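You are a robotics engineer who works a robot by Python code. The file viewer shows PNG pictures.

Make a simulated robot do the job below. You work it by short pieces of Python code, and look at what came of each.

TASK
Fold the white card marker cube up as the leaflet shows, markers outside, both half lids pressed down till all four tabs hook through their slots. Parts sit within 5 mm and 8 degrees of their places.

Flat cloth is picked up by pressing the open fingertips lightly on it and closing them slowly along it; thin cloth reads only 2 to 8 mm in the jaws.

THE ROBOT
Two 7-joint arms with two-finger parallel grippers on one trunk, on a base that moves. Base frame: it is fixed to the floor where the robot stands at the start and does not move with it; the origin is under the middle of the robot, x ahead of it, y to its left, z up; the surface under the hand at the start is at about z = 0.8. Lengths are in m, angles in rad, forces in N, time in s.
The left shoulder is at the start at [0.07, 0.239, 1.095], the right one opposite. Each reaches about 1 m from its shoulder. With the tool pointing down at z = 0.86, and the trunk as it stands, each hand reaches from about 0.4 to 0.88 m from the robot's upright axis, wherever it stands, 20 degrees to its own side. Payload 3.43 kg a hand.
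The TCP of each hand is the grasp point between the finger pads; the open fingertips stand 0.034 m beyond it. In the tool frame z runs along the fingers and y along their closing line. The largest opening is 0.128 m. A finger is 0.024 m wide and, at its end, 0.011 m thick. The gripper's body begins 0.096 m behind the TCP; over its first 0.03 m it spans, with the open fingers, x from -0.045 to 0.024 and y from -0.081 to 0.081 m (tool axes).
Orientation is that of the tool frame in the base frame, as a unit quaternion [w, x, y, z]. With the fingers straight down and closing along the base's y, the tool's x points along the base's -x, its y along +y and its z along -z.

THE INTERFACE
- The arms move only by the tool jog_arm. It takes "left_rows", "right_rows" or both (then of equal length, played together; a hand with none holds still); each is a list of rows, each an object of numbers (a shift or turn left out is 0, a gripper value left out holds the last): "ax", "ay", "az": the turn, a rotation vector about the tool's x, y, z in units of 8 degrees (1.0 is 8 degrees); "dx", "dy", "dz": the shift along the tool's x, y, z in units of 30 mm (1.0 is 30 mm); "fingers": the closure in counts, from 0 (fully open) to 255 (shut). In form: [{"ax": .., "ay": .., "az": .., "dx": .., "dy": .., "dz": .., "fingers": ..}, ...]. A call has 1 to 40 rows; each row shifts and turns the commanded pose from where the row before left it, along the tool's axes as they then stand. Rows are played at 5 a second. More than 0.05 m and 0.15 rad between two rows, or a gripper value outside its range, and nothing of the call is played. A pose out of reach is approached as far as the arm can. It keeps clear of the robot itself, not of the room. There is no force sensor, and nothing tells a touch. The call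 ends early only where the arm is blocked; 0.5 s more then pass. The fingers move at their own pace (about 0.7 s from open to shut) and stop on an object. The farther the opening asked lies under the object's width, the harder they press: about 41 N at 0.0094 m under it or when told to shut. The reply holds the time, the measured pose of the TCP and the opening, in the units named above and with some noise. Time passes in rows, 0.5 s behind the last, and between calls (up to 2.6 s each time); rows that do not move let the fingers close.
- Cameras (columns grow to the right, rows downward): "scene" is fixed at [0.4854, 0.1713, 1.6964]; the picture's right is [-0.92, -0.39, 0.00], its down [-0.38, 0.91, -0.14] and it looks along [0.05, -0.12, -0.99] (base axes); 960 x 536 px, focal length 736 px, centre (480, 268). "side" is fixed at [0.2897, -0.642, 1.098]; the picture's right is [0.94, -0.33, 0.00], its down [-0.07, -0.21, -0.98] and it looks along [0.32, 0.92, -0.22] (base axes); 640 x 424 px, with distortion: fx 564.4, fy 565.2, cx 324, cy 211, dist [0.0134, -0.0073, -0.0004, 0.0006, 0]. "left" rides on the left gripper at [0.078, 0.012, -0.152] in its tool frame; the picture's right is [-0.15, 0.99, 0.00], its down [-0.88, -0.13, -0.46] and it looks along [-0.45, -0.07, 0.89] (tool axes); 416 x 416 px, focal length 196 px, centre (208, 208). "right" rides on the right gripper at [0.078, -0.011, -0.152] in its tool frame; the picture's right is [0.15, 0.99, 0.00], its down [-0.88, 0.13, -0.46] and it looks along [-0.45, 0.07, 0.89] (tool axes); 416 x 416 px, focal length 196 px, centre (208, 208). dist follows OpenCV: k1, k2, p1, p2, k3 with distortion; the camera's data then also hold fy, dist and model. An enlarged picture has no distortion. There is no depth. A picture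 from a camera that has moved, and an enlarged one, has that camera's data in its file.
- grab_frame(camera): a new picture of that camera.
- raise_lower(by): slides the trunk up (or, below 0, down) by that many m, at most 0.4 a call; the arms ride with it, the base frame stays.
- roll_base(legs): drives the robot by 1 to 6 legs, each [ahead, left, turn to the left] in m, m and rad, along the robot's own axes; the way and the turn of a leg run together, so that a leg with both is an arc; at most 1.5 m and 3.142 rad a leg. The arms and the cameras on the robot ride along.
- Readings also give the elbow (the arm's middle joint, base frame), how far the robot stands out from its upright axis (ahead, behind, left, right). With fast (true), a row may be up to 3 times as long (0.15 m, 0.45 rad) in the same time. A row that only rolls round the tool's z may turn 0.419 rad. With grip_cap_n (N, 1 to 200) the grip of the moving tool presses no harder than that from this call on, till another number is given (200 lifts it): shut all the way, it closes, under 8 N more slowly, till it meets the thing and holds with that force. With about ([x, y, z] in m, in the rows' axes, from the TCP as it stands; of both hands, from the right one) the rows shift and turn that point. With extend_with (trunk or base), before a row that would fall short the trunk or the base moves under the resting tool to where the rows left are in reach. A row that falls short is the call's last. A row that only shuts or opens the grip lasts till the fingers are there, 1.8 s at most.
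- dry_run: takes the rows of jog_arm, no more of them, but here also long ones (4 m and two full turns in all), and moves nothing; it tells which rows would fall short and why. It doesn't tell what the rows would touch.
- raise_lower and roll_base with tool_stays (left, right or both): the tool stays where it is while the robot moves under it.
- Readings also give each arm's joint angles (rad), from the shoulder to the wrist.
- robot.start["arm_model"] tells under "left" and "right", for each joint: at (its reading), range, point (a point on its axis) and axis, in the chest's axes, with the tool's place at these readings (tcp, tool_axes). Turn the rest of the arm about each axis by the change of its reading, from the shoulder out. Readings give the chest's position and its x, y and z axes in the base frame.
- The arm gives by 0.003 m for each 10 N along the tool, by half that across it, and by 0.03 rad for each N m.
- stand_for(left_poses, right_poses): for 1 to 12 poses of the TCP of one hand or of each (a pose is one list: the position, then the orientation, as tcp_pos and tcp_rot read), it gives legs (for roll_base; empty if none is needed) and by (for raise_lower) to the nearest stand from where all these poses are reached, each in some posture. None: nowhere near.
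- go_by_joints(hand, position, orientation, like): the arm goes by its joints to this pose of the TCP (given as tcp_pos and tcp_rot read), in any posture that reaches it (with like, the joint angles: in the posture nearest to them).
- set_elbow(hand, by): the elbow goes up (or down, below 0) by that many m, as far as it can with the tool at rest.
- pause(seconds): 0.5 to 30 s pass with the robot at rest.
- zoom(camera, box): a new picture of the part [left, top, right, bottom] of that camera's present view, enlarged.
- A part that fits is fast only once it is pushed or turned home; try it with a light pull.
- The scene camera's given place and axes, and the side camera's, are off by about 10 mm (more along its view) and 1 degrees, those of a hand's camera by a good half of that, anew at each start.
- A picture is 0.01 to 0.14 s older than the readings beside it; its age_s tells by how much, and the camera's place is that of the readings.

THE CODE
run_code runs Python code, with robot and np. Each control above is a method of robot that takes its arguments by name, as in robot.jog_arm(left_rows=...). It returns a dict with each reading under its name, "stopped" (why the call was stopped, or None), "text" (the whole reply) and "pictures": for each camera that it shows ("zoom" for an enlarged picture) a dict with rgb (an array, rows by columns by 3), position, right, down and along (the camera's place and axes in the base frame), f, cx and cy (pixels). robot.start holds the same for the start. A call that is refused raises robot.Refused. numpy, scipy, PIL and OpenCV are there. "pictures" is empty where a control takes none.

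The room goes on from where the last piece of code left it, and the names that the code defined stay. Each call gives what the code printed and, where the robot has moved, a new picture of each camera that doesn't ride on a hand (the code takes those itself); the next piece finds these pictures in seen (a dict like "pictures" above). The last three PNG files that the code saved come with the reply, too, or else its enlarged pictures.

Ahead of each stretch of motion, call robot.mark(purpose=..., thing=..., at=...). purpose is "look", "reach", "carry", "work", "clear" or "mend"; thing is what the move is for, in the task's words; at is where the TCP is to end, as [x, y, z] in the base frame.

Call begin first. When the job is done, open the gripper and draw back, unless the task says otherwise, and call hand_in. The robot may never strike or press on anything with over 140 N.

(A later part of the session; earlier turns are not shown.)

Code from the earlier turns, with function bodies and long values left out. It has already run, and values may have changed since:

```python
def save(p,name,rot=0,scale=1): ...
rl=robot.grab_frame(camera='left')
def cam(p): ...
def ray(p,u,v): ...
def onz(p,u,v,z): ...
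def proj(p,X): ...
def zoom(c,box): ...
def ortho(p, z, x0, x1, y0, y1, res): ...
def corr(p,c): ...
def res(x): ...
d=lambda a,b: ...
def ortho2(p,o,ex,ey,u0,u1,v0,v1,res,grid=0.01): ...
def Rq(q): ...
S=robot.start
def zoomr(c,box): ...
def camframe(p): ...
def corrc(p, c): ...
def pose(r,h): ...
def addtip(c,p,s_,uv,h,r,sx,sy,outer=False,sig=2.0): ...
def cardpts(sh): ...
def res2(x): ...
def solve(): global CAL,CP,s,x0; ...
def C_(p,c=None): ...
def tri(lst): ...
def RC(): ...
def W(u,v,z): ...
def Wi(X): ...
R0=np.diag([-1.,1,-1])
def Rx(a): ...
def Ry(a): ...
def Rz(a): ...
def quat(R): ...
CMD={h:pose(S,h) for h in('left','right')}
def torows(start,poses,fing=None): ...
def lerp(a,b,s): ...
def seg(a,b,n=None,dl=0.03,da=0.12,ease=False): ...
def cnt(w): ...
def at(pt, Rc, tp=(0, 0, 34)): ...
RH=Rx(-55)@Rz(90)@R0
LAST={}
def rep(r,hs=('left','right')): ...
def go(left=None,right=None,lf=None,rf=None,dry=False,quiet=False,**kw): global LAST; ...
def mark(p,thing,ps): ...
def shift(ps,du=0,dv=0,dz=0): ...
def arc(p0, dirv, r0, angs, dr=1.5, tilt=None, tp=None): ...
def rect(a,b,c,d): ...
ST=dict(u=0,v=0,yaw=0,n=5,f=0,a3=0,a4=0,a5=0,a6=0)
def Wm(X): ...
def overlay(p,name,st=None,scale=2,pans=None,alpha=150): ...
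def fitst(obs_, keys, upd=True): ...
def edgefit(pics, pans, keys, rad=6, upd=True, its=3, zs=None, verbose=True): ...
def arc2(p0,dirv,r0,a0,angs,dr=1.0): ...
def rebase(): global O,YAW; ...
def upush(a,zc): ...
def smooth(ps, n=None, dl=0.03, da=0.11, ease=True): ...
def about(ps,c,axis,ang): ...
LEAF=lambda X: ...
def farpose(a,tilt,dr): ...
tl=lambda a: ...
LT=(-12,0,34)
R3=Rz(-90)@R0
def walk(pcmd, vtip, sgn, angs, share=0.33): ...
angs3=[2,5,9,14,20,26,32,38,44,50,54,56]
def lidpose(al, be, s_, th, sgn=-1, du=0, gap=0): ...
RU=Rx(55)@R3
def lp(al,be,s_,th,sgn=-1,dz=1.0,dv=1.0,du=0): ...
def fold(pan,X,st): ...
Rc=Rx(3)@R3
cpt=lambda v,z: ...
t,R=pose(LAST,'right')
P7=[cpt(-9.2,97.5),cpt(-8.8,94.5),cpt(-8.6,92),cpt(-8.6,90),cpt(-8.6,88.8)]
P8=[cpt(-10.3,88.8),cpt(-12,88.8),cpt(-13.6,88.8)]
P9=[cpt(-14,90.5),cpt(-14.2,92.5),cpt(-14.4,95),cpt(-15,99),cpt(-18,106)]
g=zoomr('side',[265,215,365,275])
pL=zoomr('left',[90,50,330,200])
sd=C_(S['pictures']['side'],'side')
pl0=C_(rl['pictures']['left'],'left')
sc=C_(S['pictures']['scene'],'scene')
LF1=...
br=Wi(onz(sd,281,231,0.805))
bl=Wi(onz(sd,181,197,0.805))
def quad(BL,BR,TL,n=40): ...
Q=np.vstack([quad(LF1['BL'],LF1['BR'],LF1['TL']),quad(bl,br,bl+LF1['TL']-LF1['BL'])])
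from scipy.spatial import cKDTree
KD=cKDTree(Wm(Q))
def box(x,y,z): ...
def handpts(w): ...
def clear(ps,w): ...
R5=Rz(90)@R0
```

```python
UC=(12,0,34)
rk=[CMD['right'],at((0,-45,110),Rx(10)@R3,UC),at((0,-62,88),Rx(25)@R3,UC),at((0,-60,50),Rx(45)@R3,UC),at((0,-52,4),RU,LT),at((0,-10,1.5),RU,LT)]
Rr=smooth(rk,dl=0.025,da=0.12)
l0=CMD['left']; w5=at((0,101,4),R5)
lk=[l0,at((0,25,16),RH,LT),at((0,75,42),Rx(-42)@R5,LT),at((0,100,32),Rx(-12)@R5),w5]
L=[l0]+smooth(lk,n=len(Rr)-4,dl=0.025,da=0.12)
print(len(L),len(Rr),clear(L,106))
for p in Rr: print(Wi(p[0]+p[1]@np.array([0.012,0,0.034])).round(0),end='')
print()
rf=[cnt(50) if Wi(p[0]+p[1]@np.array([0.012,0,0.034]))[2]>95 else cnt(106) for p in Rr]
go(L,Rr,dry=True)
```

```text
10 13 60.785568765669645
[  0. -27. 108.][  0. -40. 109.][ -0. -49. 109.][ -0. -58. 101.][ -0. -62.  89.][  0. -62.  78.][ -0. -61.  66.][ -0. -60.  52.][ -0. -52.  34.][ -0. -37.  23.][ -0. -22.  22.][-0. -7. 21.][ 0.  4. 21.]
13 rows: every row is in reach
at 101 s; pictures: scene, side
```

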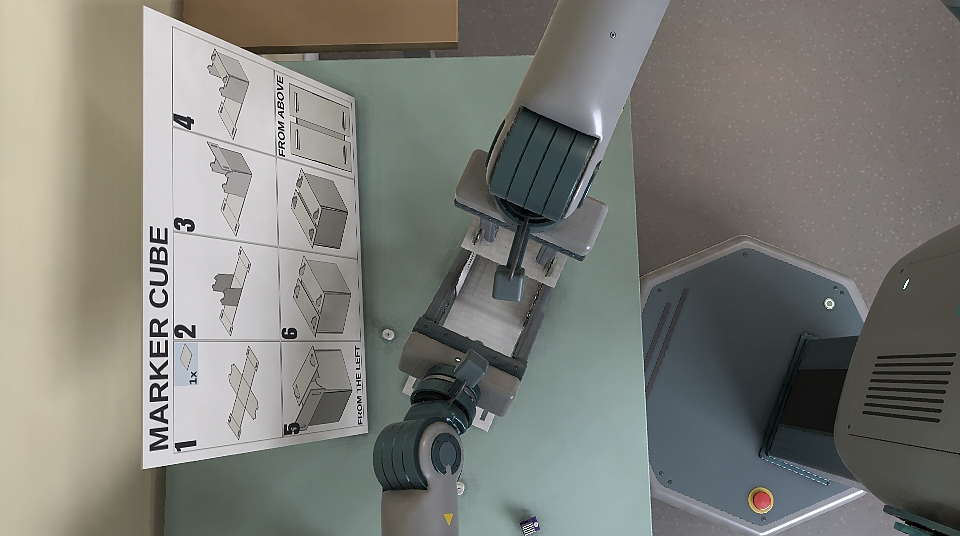

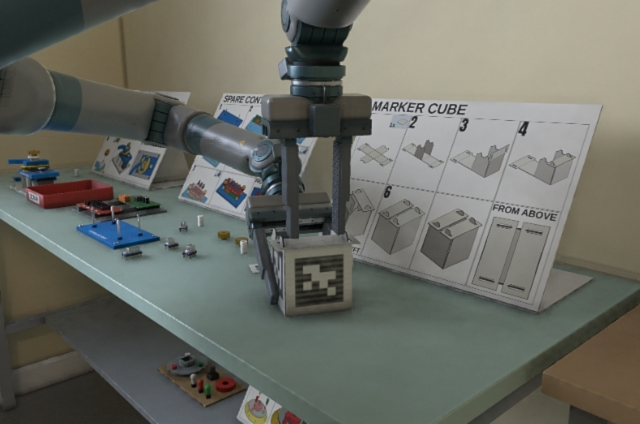

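```python
rk=[CMD['right'],at((0,-45,110),Rx(10)@R3,UC),at((0,-62,88),Rx(25)@R3,UC),at((0,-62,52),Rx(44)@R3,UC),at((0,-68,2.5),RU,LT)]
Rr=smooth(rk,n=15); L=[l0,l0]+smooth(lk,n=13)
rf=[cnt(50) if Wi(p[0]+p[1]@np.array([0.012,0,0.034]))[2]>100 else cnt(106) for p in Rr]
mark('reach','wall 5 of the marker cube, and the box',w5)
r=go(L,Rr,lf=cnt(104),rf=rf,grip_cap_n=20)
ST.update(a3=90.3,a4=90,n=90,f=90)
pL=zoomr('left',[90,60,330,280]); overlay(pL,'b.png')
pR=zoomr('right',[70,20,350,300]); overlay(pR,'a.png')
```

```text
t 105.3
left tip [-1.3 99.8  4.2] err(mm) [-1.4 -1.1  0.2] rot err(deg) [-0.16 -0.16 -0.15] w 104.2 q [1.744, 0.672, -1.859, 2.098, -1.546, 1.347, -0.202]
right tip [  0.7 -62.5  11.9] err(mm) [ 0.6 -1.4 -0.4] rot err(deg) [ 0.02 -0.25 -0.19] w 105.5 q [1.428, 0.817, -1.768, 2.1, -1.403, 0.447, -0.506]
at 105 s; pictures: scene, side, b.png, a.png
```

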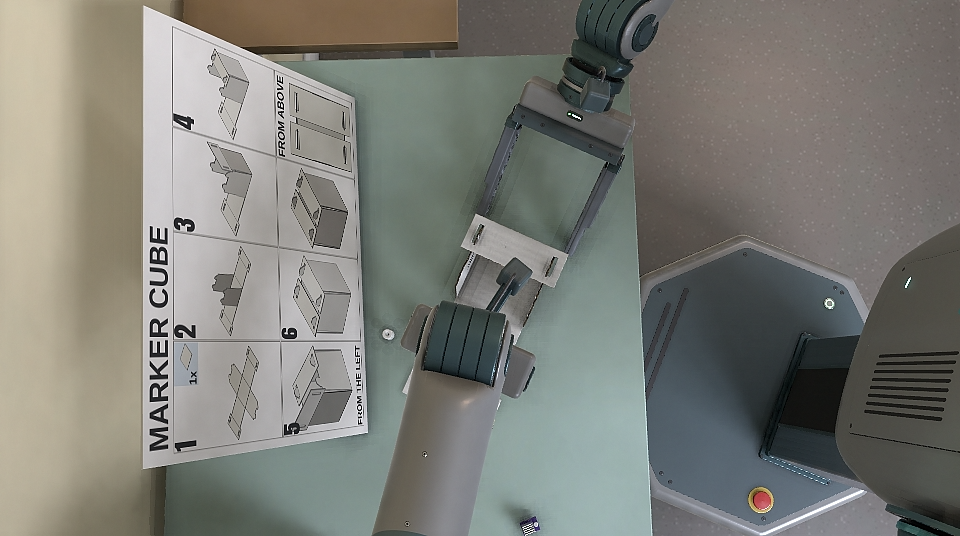

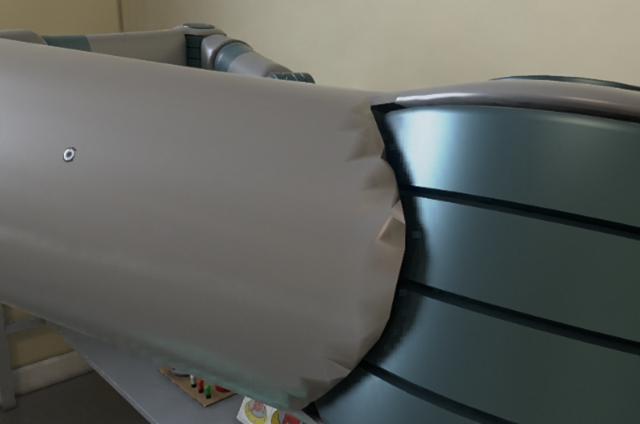

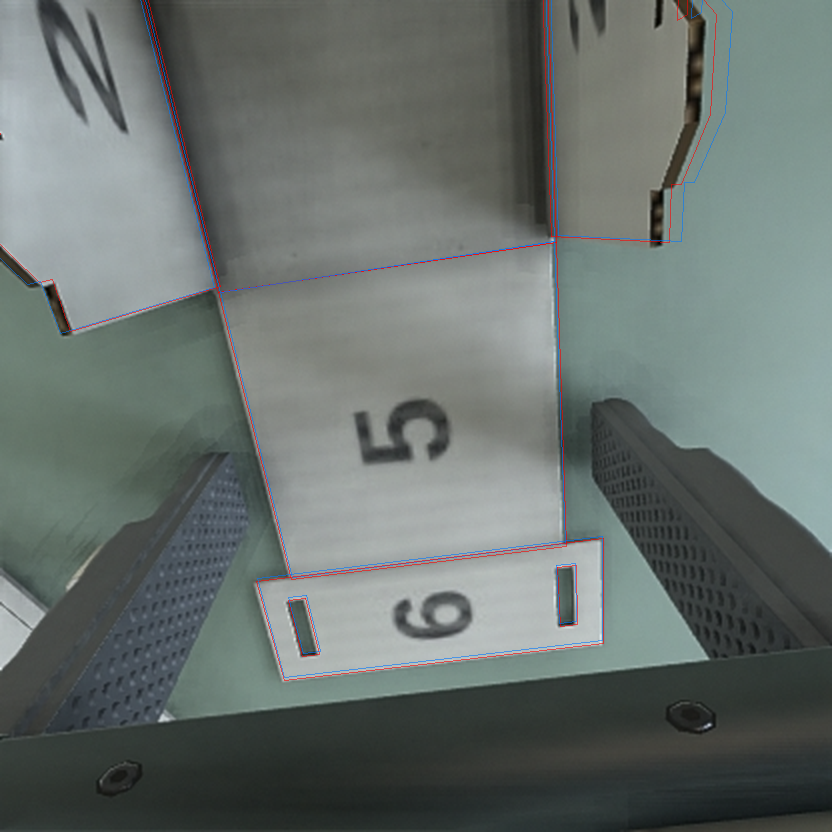

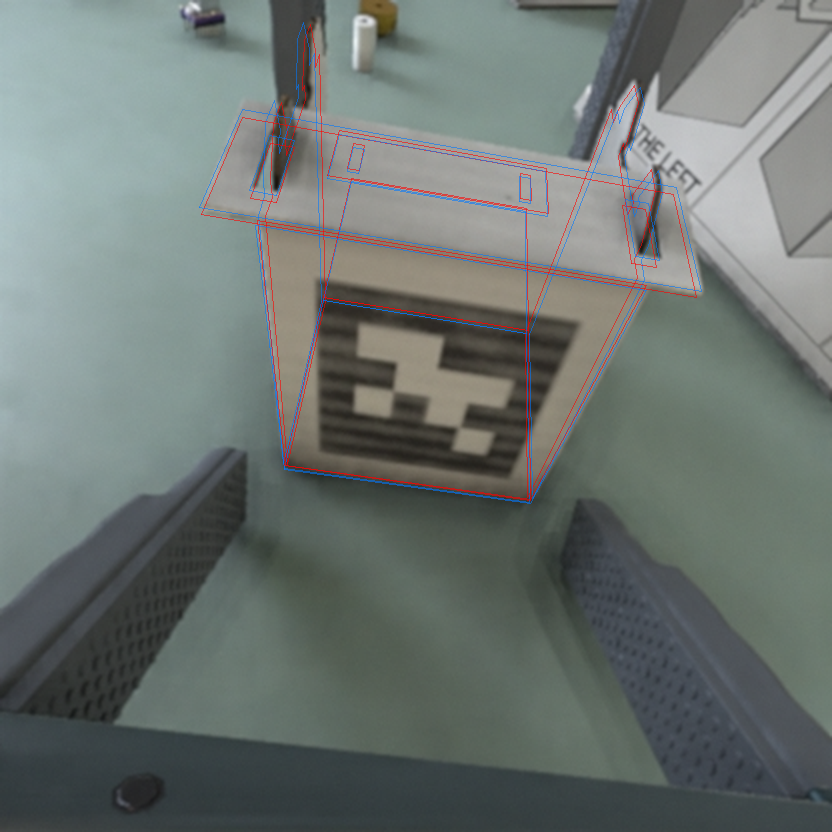

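```python
rg=at((-0.2,-10,-1.2),RU,LT)
Rr=smooth([CMD['right'],at((-0.2,-30,1.8),RU,LT),at((-0.2,-12,1.2),RU,LT),rg],n=6)
mark('reach','the box of the marker cube',rg)
r=go(None,Rr+[rg],rf=[cnt(106)]*4+[cnt(101),cnt(97),cnt(84)],grip_cap_n=6)
r=go(None,[rg],rf=cnt(84))
z=zoomr('scene',[440,195,590,335]); overlay(z,'c.png',scale=1.6,alpha=70)
pL=zoomr('left',[60,0,360,280]); overlay(pL,'b.png')
pR=zoomr('right',[90,60,330,260]); save(pR,'a.png',scale=3)
```

```text
t 108.2
left tip [ -2.5 100.7   4.1] err(mm) [-2.6 -0.2  0.1] rot err(deg) [-0.16 -0.16 -0.15] w 104.2 q [1.747, 0.674, -1.855, 2.101, -1.543, 1.349, -0.202]
right tip [ 0.6 -4.4  9.8] err(mm) [ 0.8 -1.3  1.2] rot err(deg) [ 0.09 -0.04 -0.08] w 91.0 q [1.461, 0.674, -1.808, 2.07, -1.578, 0.394, -0.267]
t 108.5
left tip [ -2.5 100.7   4.1] err(mm) [-2.6 -0.2  0.1] rot err(deg) [-0.16 -0.16 -0.15] w 104.2 q [1.749, 0.674, -1.855, 2.101, -1.543, 1.349, -0.202]
right tip [ 0.5 -4.4  9.8] err(mm) [ 0.7 -1.3  1.2] rot err(deg) [ 0.09 -0.04 -0.08] w 91.1 q [1.461, 0.674, -1.808, 2.07, -1.578, 0.394, -0.267]
at 109 s; pictures: scene, side, c.png, b.png, a.png
```

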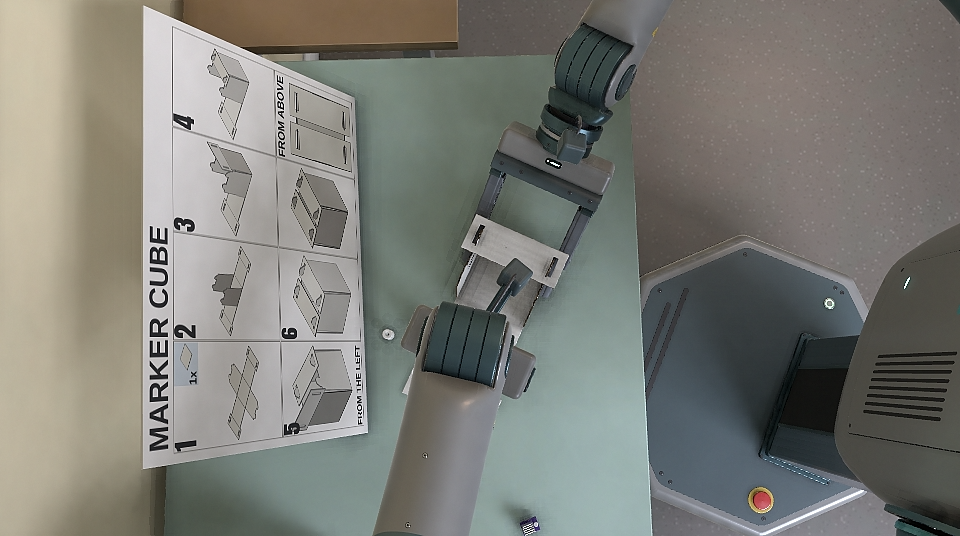

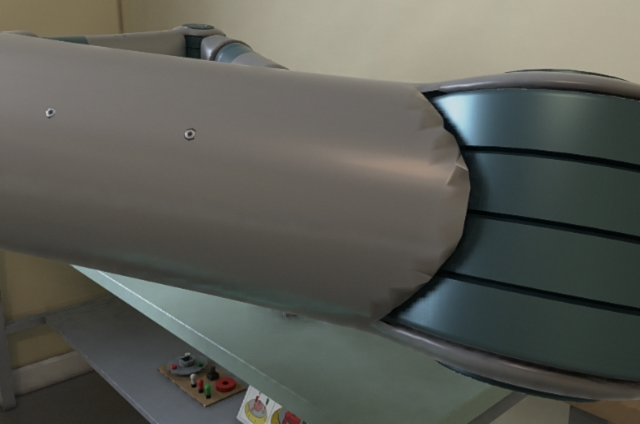

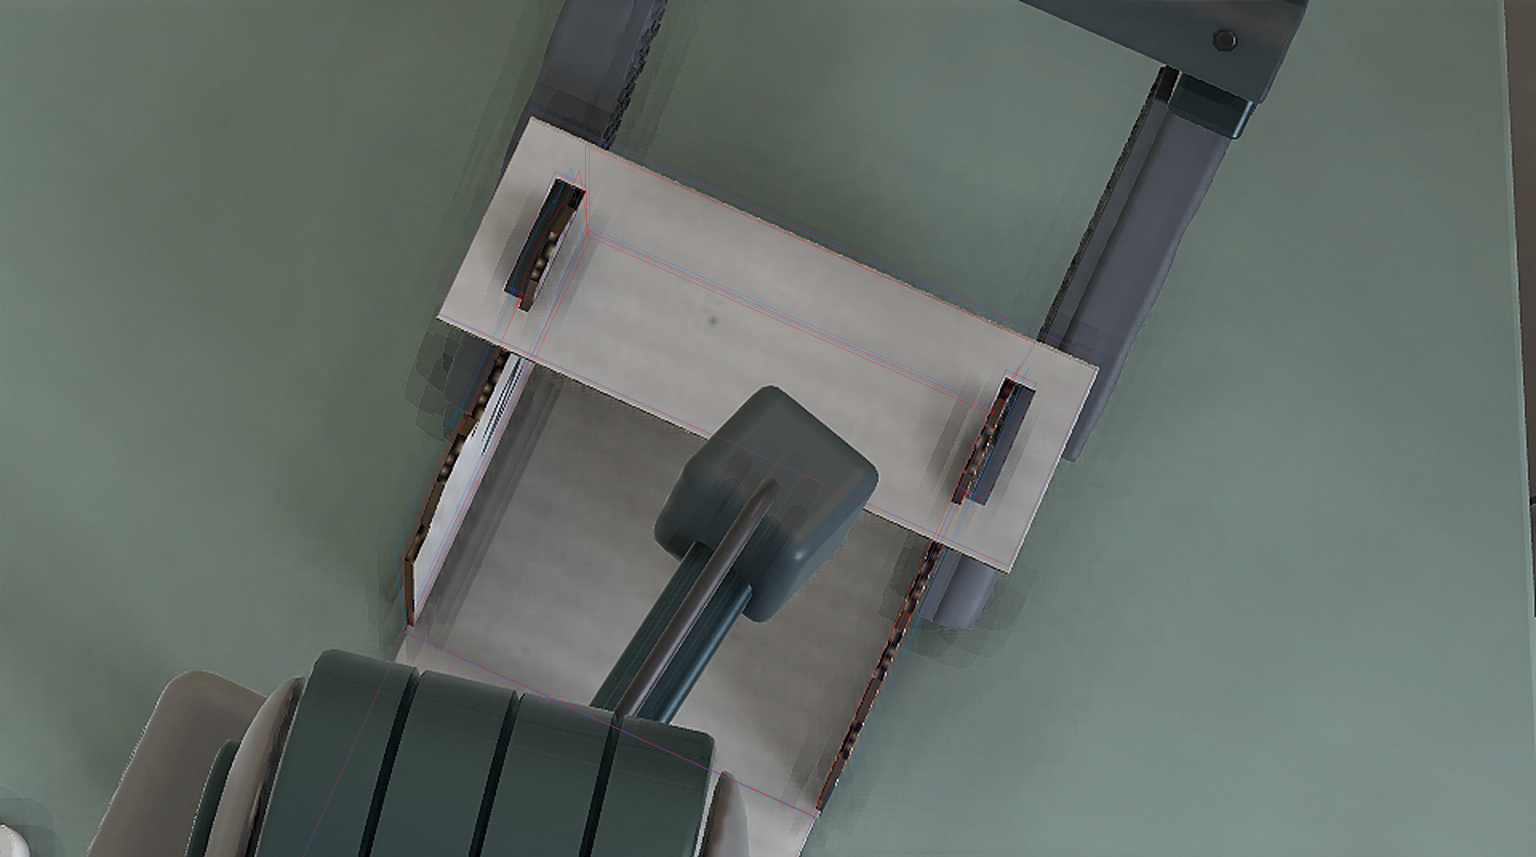

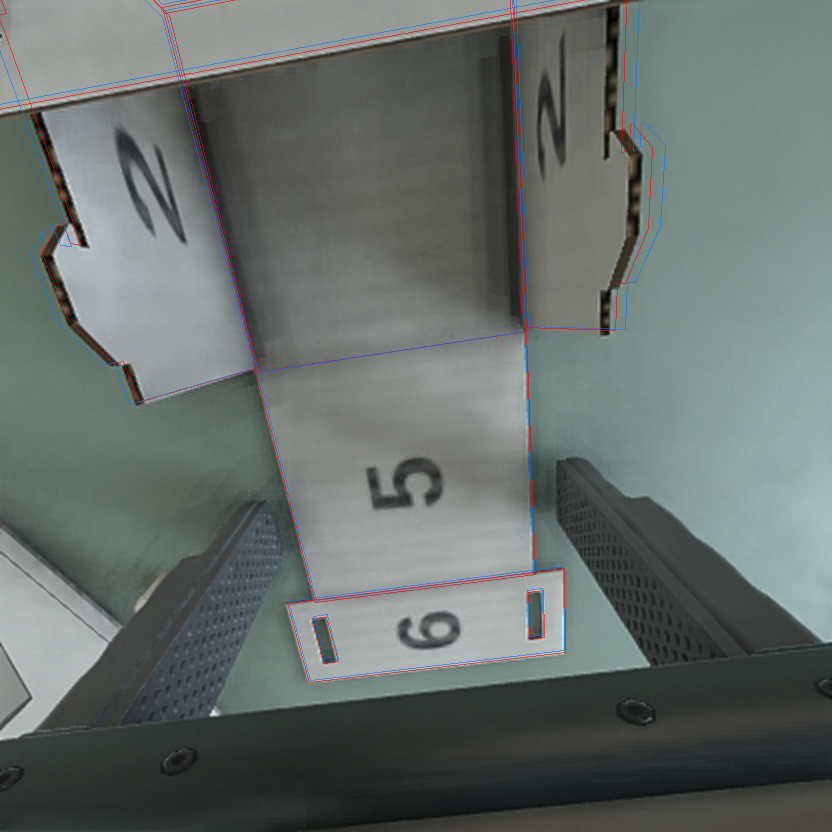

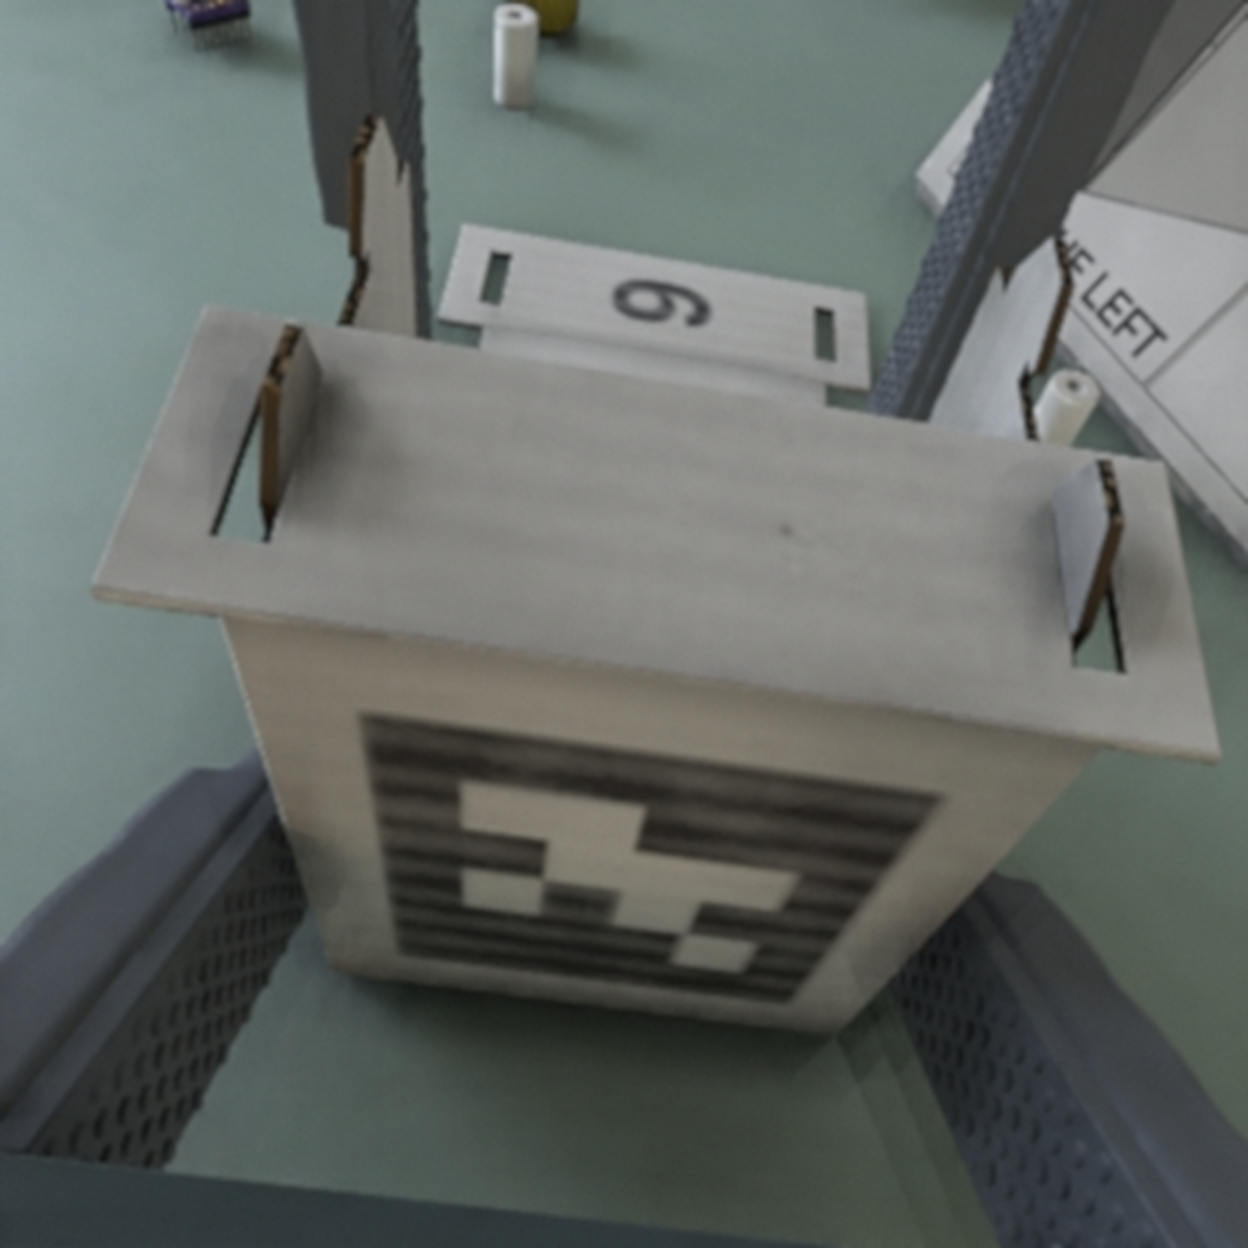

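```python
p1=shift(CMD['left'],2.4,0.3,-6.0)
mark('reach','wall 5 of the marker cube',p1)
r=go(seg(CMD['left'],p1,n=3)+[p1],lf=[cnt(104),cnt(99),cnt(95),cnt(85.5)],grip_cap_n=8)
r=go([p1],lf=cnt(85.5))
t,R=pose(r,'left'); tip=Wi(t+R@np.array([0,0,0.034])); ez=(t-p1[0])[2]*1000
assert 0.0875<r['left_width']<0.0905 and tip[2]<0.5 and ez>0.7,(tip,ez)
p2=shift(p1,0,0,1.0)
A5=[p2]+walk(p2,tip[1],1,angs3,share=0.3)
go(A5,dry=True)
mark('work','wall 5 of the marker cube',A5[-1])
r=go(A5)
ST['a5']=53
pL=zoomr('left',[60,0,360,280]); overlay(pL,'b.png')
pR=zoomr('right',[90,0,330,200]); overlay(pR,'a.png',scale=3)
```

```text
t 110.1
left tip [ 1.000e+00  1.008e+02 -1.000e-01] err(mm) [-1.4 -0.5  1.9] rot err(deg) [ 0.08  0.08 -0.15] w 89.2 q [1.738, 0.668, -1.859, 2.089, -1.55, 1.349, -0.208]
right tip [ 1.  -4.5  9.9] err(mm) [ 1.1 -1.4  1.2] rot err(deg) [ 0.12  0.   -0.15] w 91.5 q [1.459, 0.674, -1.808, 2.07, -1.581, 0.394, -0.262]
t 110.4
left tip [ 1.000e+00  1.008e+02 -1.000e-01] err(mm) [-1.4 -0.5  1.9] rot err(deg) [ 0.08  0.08 -0.15] w 89.2 q [1.738, 0.668, -1.859, 2.089, -1.55, 1.349, -0.208]
right tip [ 1.  -4.5  9.9] err(mm) [ 1.1 -1.4  1.2] rot err(deg) [ 0.12  0.   -0.15] w 91.5 q [1.459, 0.674, -1.808, 2.07, -1.581, 0.394, -0.264]
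tip [29.1 48. ] overlap 9.8
13 rows: every row is in reach
t 113.4
left tip [ 1.2 74.5 49.2] err(mm) [-1.2 -0.4  1. ] rot err(deg) [ 0.2   0.05 -0.01] w 89.4 q [1.855, 0.408, -1.888, 2.007, -1.438, 1.576, -0.068]
right tip [ 1.2 -5.5 10.1] err(mm) [ 1.4 -2.4  1.5] rot err(deg) [ 0.01  0.03 -0.04] w 91.1 q [1.461, 0.674, -1.81, 2.068, -1.585, 0.394, -0.262]
at 113 s; pictures: scene, side, b.png, a.png
```

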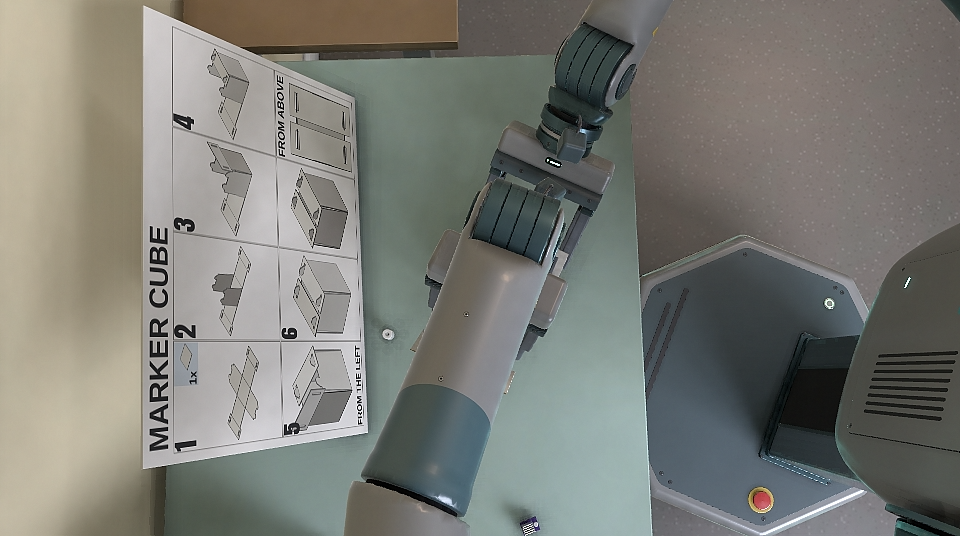

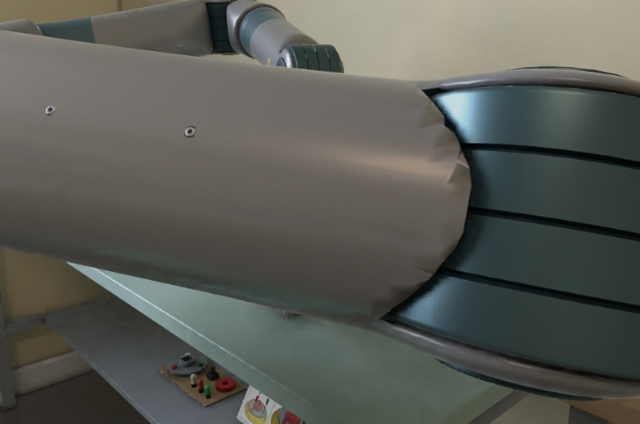

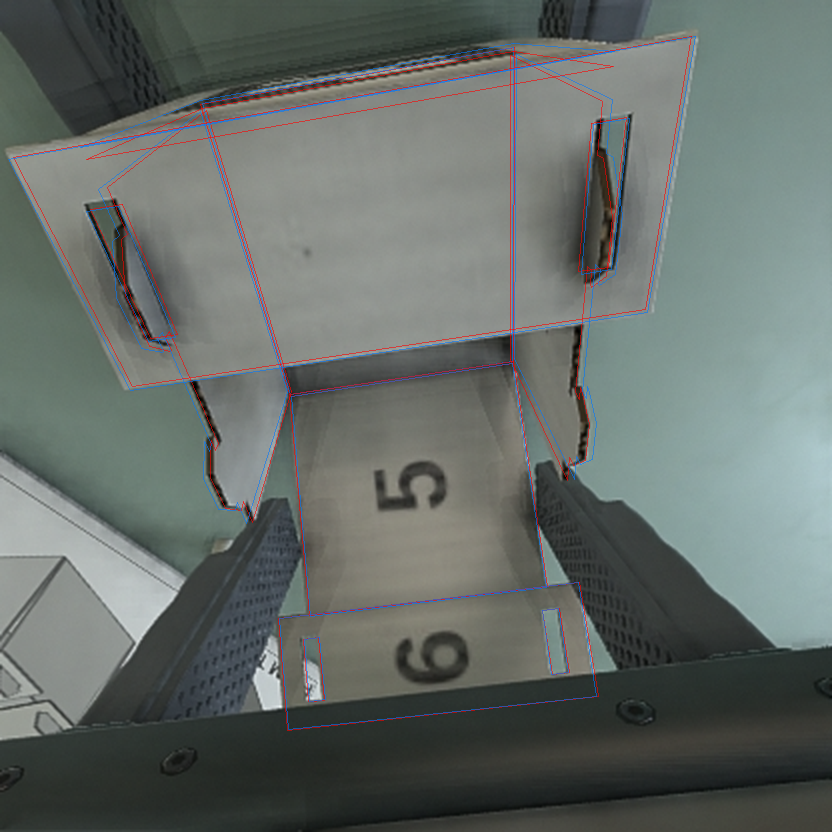

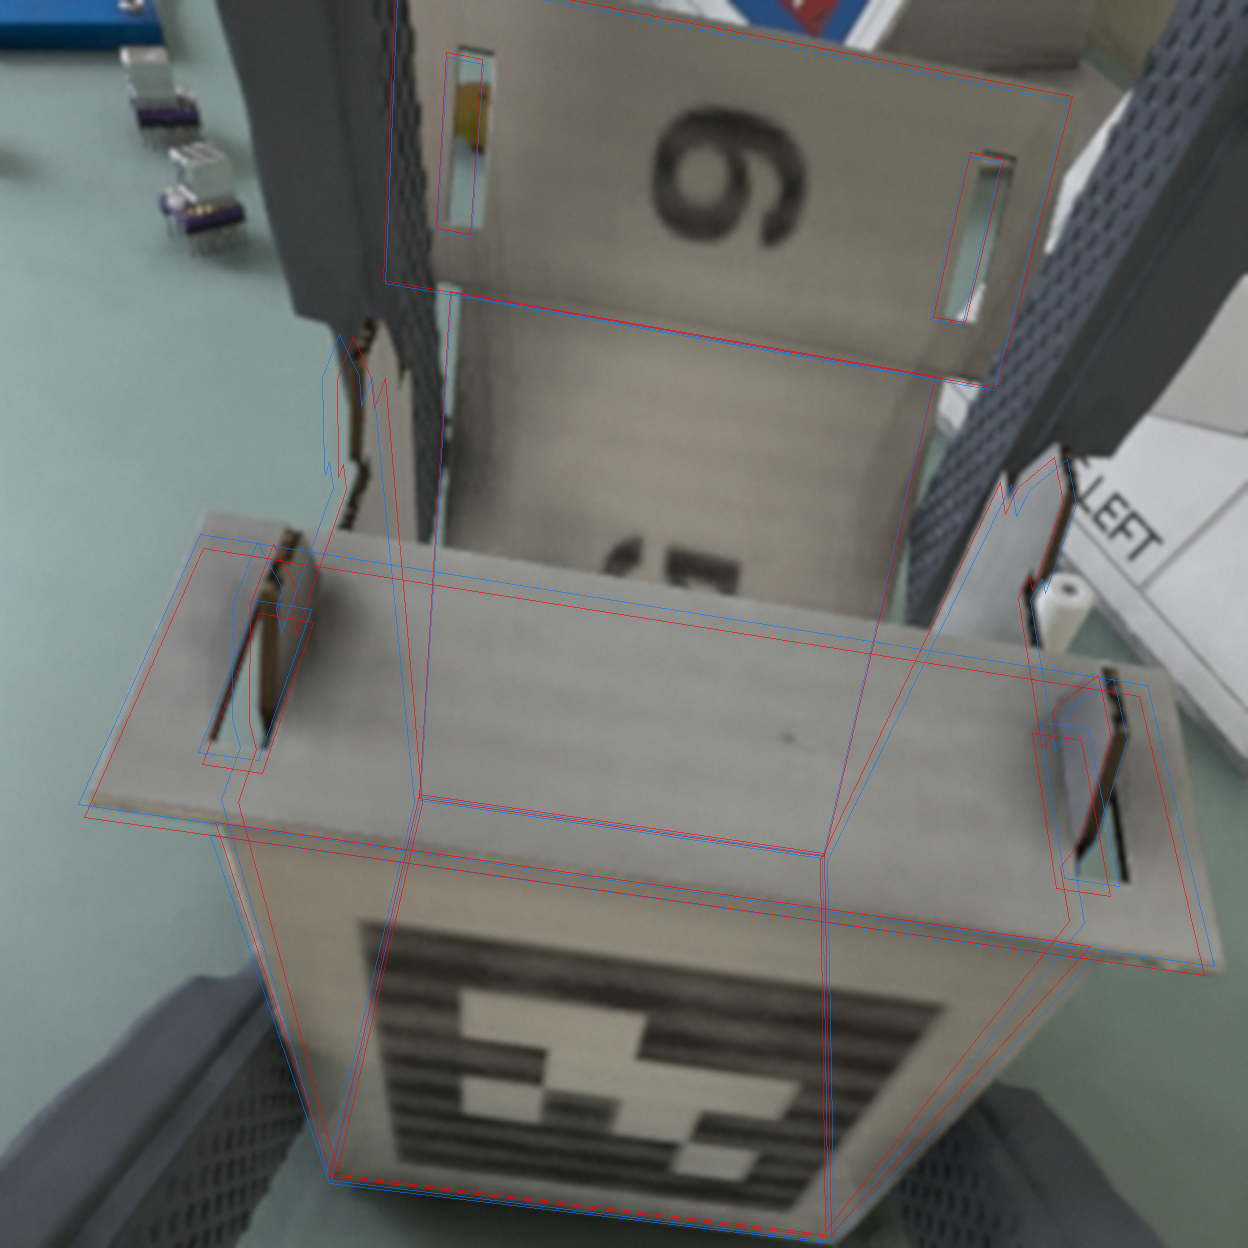

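```python
Bk=[A5[i] for i in(10,9,8,7,6)]
mark('work','wall 5 of the marker cube',Bk[-1])
r=go(Bk+[Bk[-1]],lf=[cnt(85.5)]*5+[cnt(125)],grip_cap_n=20)
ST.update(a5=20.6,a6=-1)
pL=zoomr('left',[60,40,360,280]); overlay(pL,'b.png')
pR=zoomr('right',[130,40,290,160]); overlay(pR,'a.png',scale=3)
```

```text
t 114.9
left tip [ 2.1 94.9 26.6] err(mm) [-0.3 -0.7  2.2] rot err(deg) [ 0.15 -0.03  0.  ] w 125.0 q [1.801, 0.565, -1.869, 2.065, -1.503, 1.463, -0.141]
right tip [-0.3 -2.7 10.2] err(mm) [-0.1  0.3  1.5] rot err(deg) [ 0.2  -0.    0.03] w 91.1 q [1.459, 0.674, -1.808, 2.068, -1.58, 0.393, -0.269]
at 115 s; pictures: scene, side, b.png, a.png
```

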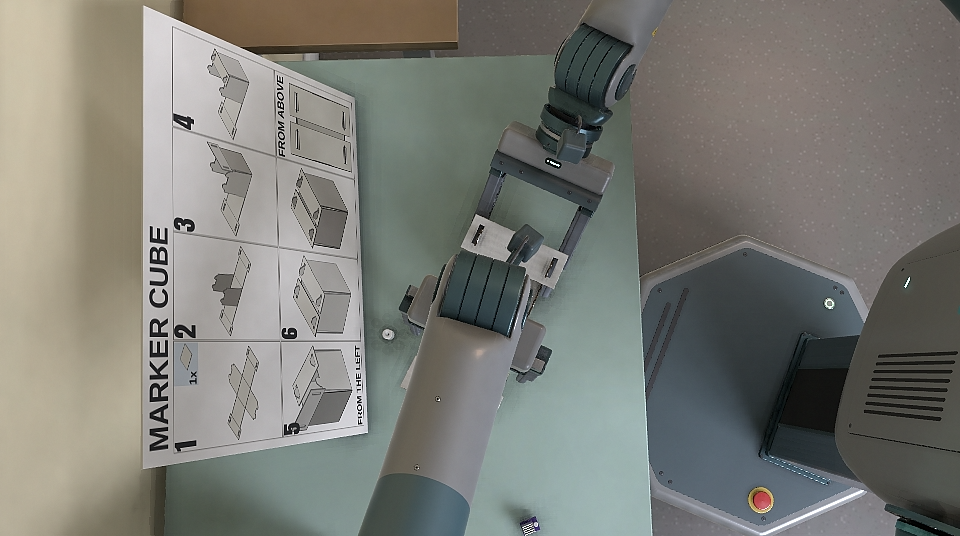

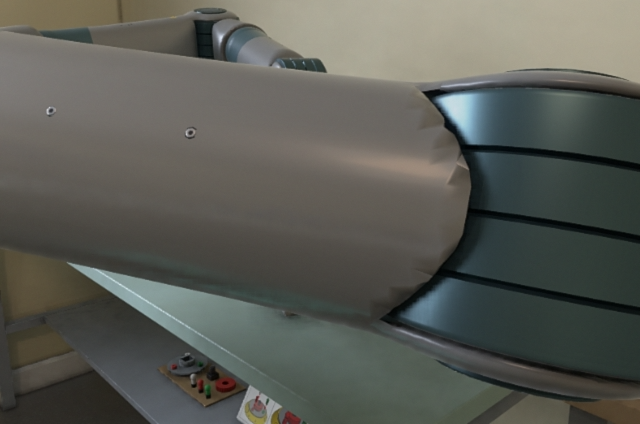

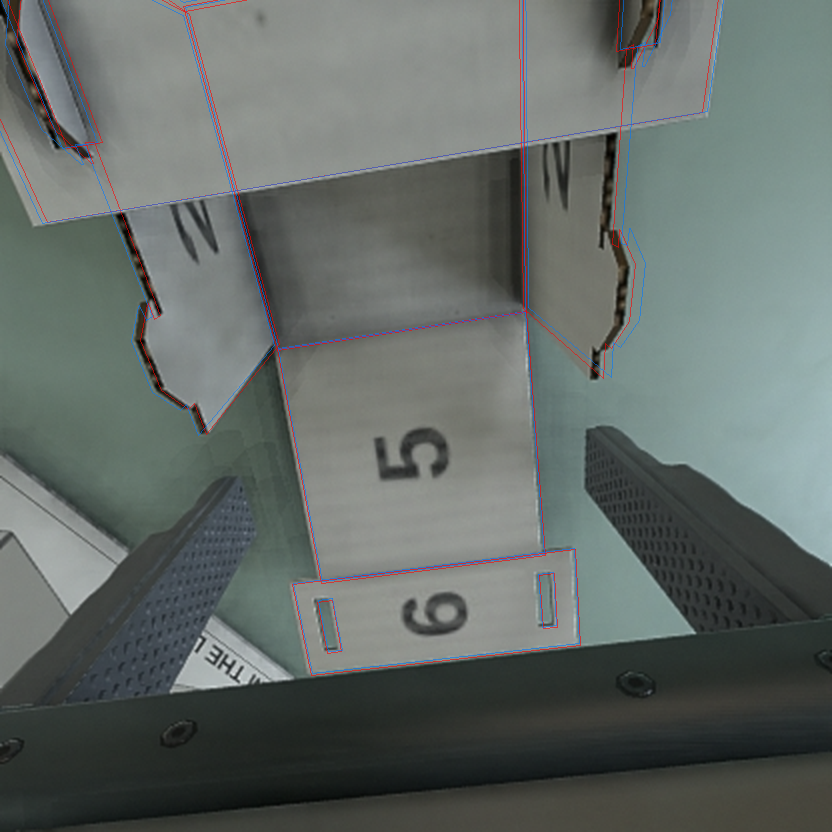

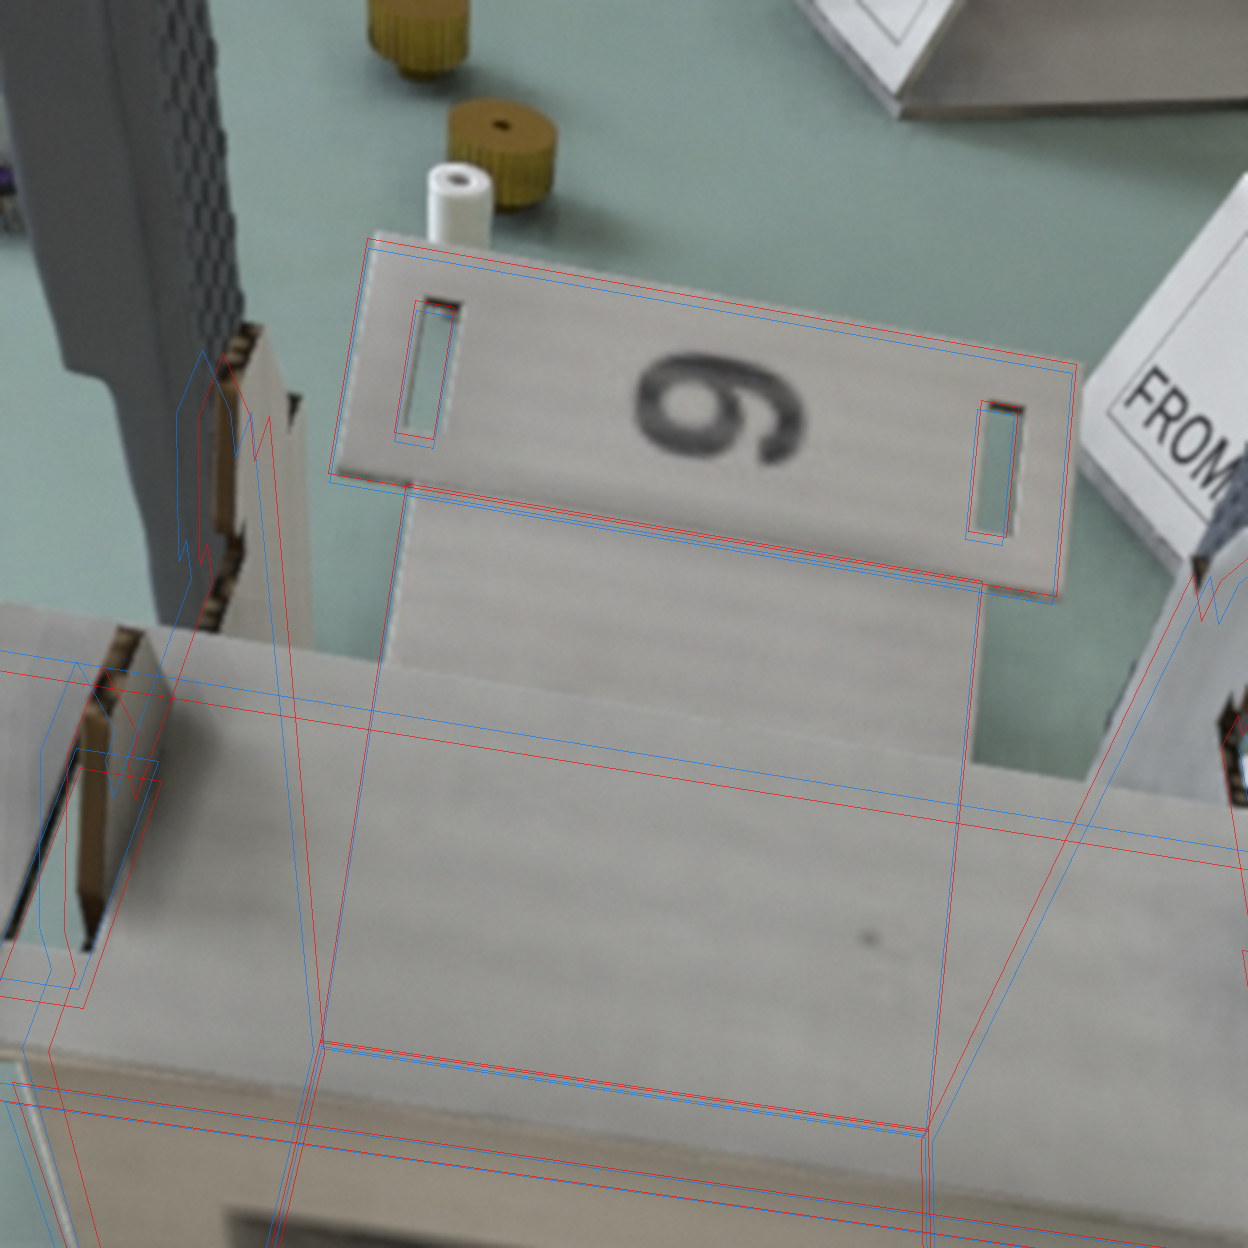

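```python
un5=at((0.5,167,3),Rx(-54)@R5,LT)
P1=smooth([CMD['left'],at((0.8,134,14),Rx(-25)@R5),un5],da=0.13)
def lq(a,b,s_,t): return lp(a,b,s_,t,sgn=1,dz=-0.8,dv=0.8,du=1.2)
P2=smooth([un5]+[lq(a,b,30,t) for a,b,t in((35,1,54),(47,1.5,52),(62,2,48),(77,2.5,43),(90,3,38))],dl=0.018)
P3=[lq(a,b,30,t) for a,b,t in((92.5,4,35),(93.5,9,31),(93.7,17,27),(93.7,26,23),(93.7,35,19),(93.7,43,15),(93.7,48,12),(93.7,50,11))]
print(clear(P1,125),clear(P2+P3,50))
go(P1+[un5]+P2+P3,dry=True)
mark('reach','wall 5 of the marker cube',un5)
r=go(P1+[un5],lf=[cnt(125)]*len(P1)+[cnt(50)],grip_cap_n=20)
assert abs(r['left_width']-0.05)<0.004
mark('work','wall 5 of the marker cube',P2[-1])
r=go(P2)
ST.update(a5=90,a6=3)
z=zoomr('scene',[440,215,580,335]); overlay(z,'c.png',scale=1.6,alpha=90)
pR=zoomr('right',[90,0,330,200]); overlay(pR,'a.png',scale=3,alpha=90)
```

```text
18.692689632317627 34.25854261482472
34 rows: every row is in reach
t 121.4
left tip [ -0.5 159.5  13.1] err(mm) [-0.9 -0.4  0.3] rot err(deg) [-0.18  0.02 -0.15] w 49.7 q [1.318, 1.204, -1.588, 1.888, -0.801, 0.909, -1.339]
right tip [-0.3 -3.2  9.1] err(mm) [-0.1 -0.1  0.5] rot err(deg) [0.09 0.03 0.14] w 91.1 q [1.457, 0.674, -1.808, 2.066, -1.574, 0.394, -0.274]
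t 124.6
left tip [ -0.9  53.2 115.3] err(mm) [-2.2 -1.3  1.3] rot err(deg) [-0.04 -0.28 -0.09] w 49.7 q [1.71, 0.962, -1.655, 2.098, -1.147, 0.974, -0.585]
right tip [-0.2 -3.1  9.2] err(mm) [-0.1 -0.1  0.5] rot err(deg) [ 0.13 -0.07 -0.01] w 91.1 q [1.456, 0.674, -1.808, 2.066, -1.574, 0.393, -0.276]
at 125 s; pictures: scene, side, c.png, a.png
```

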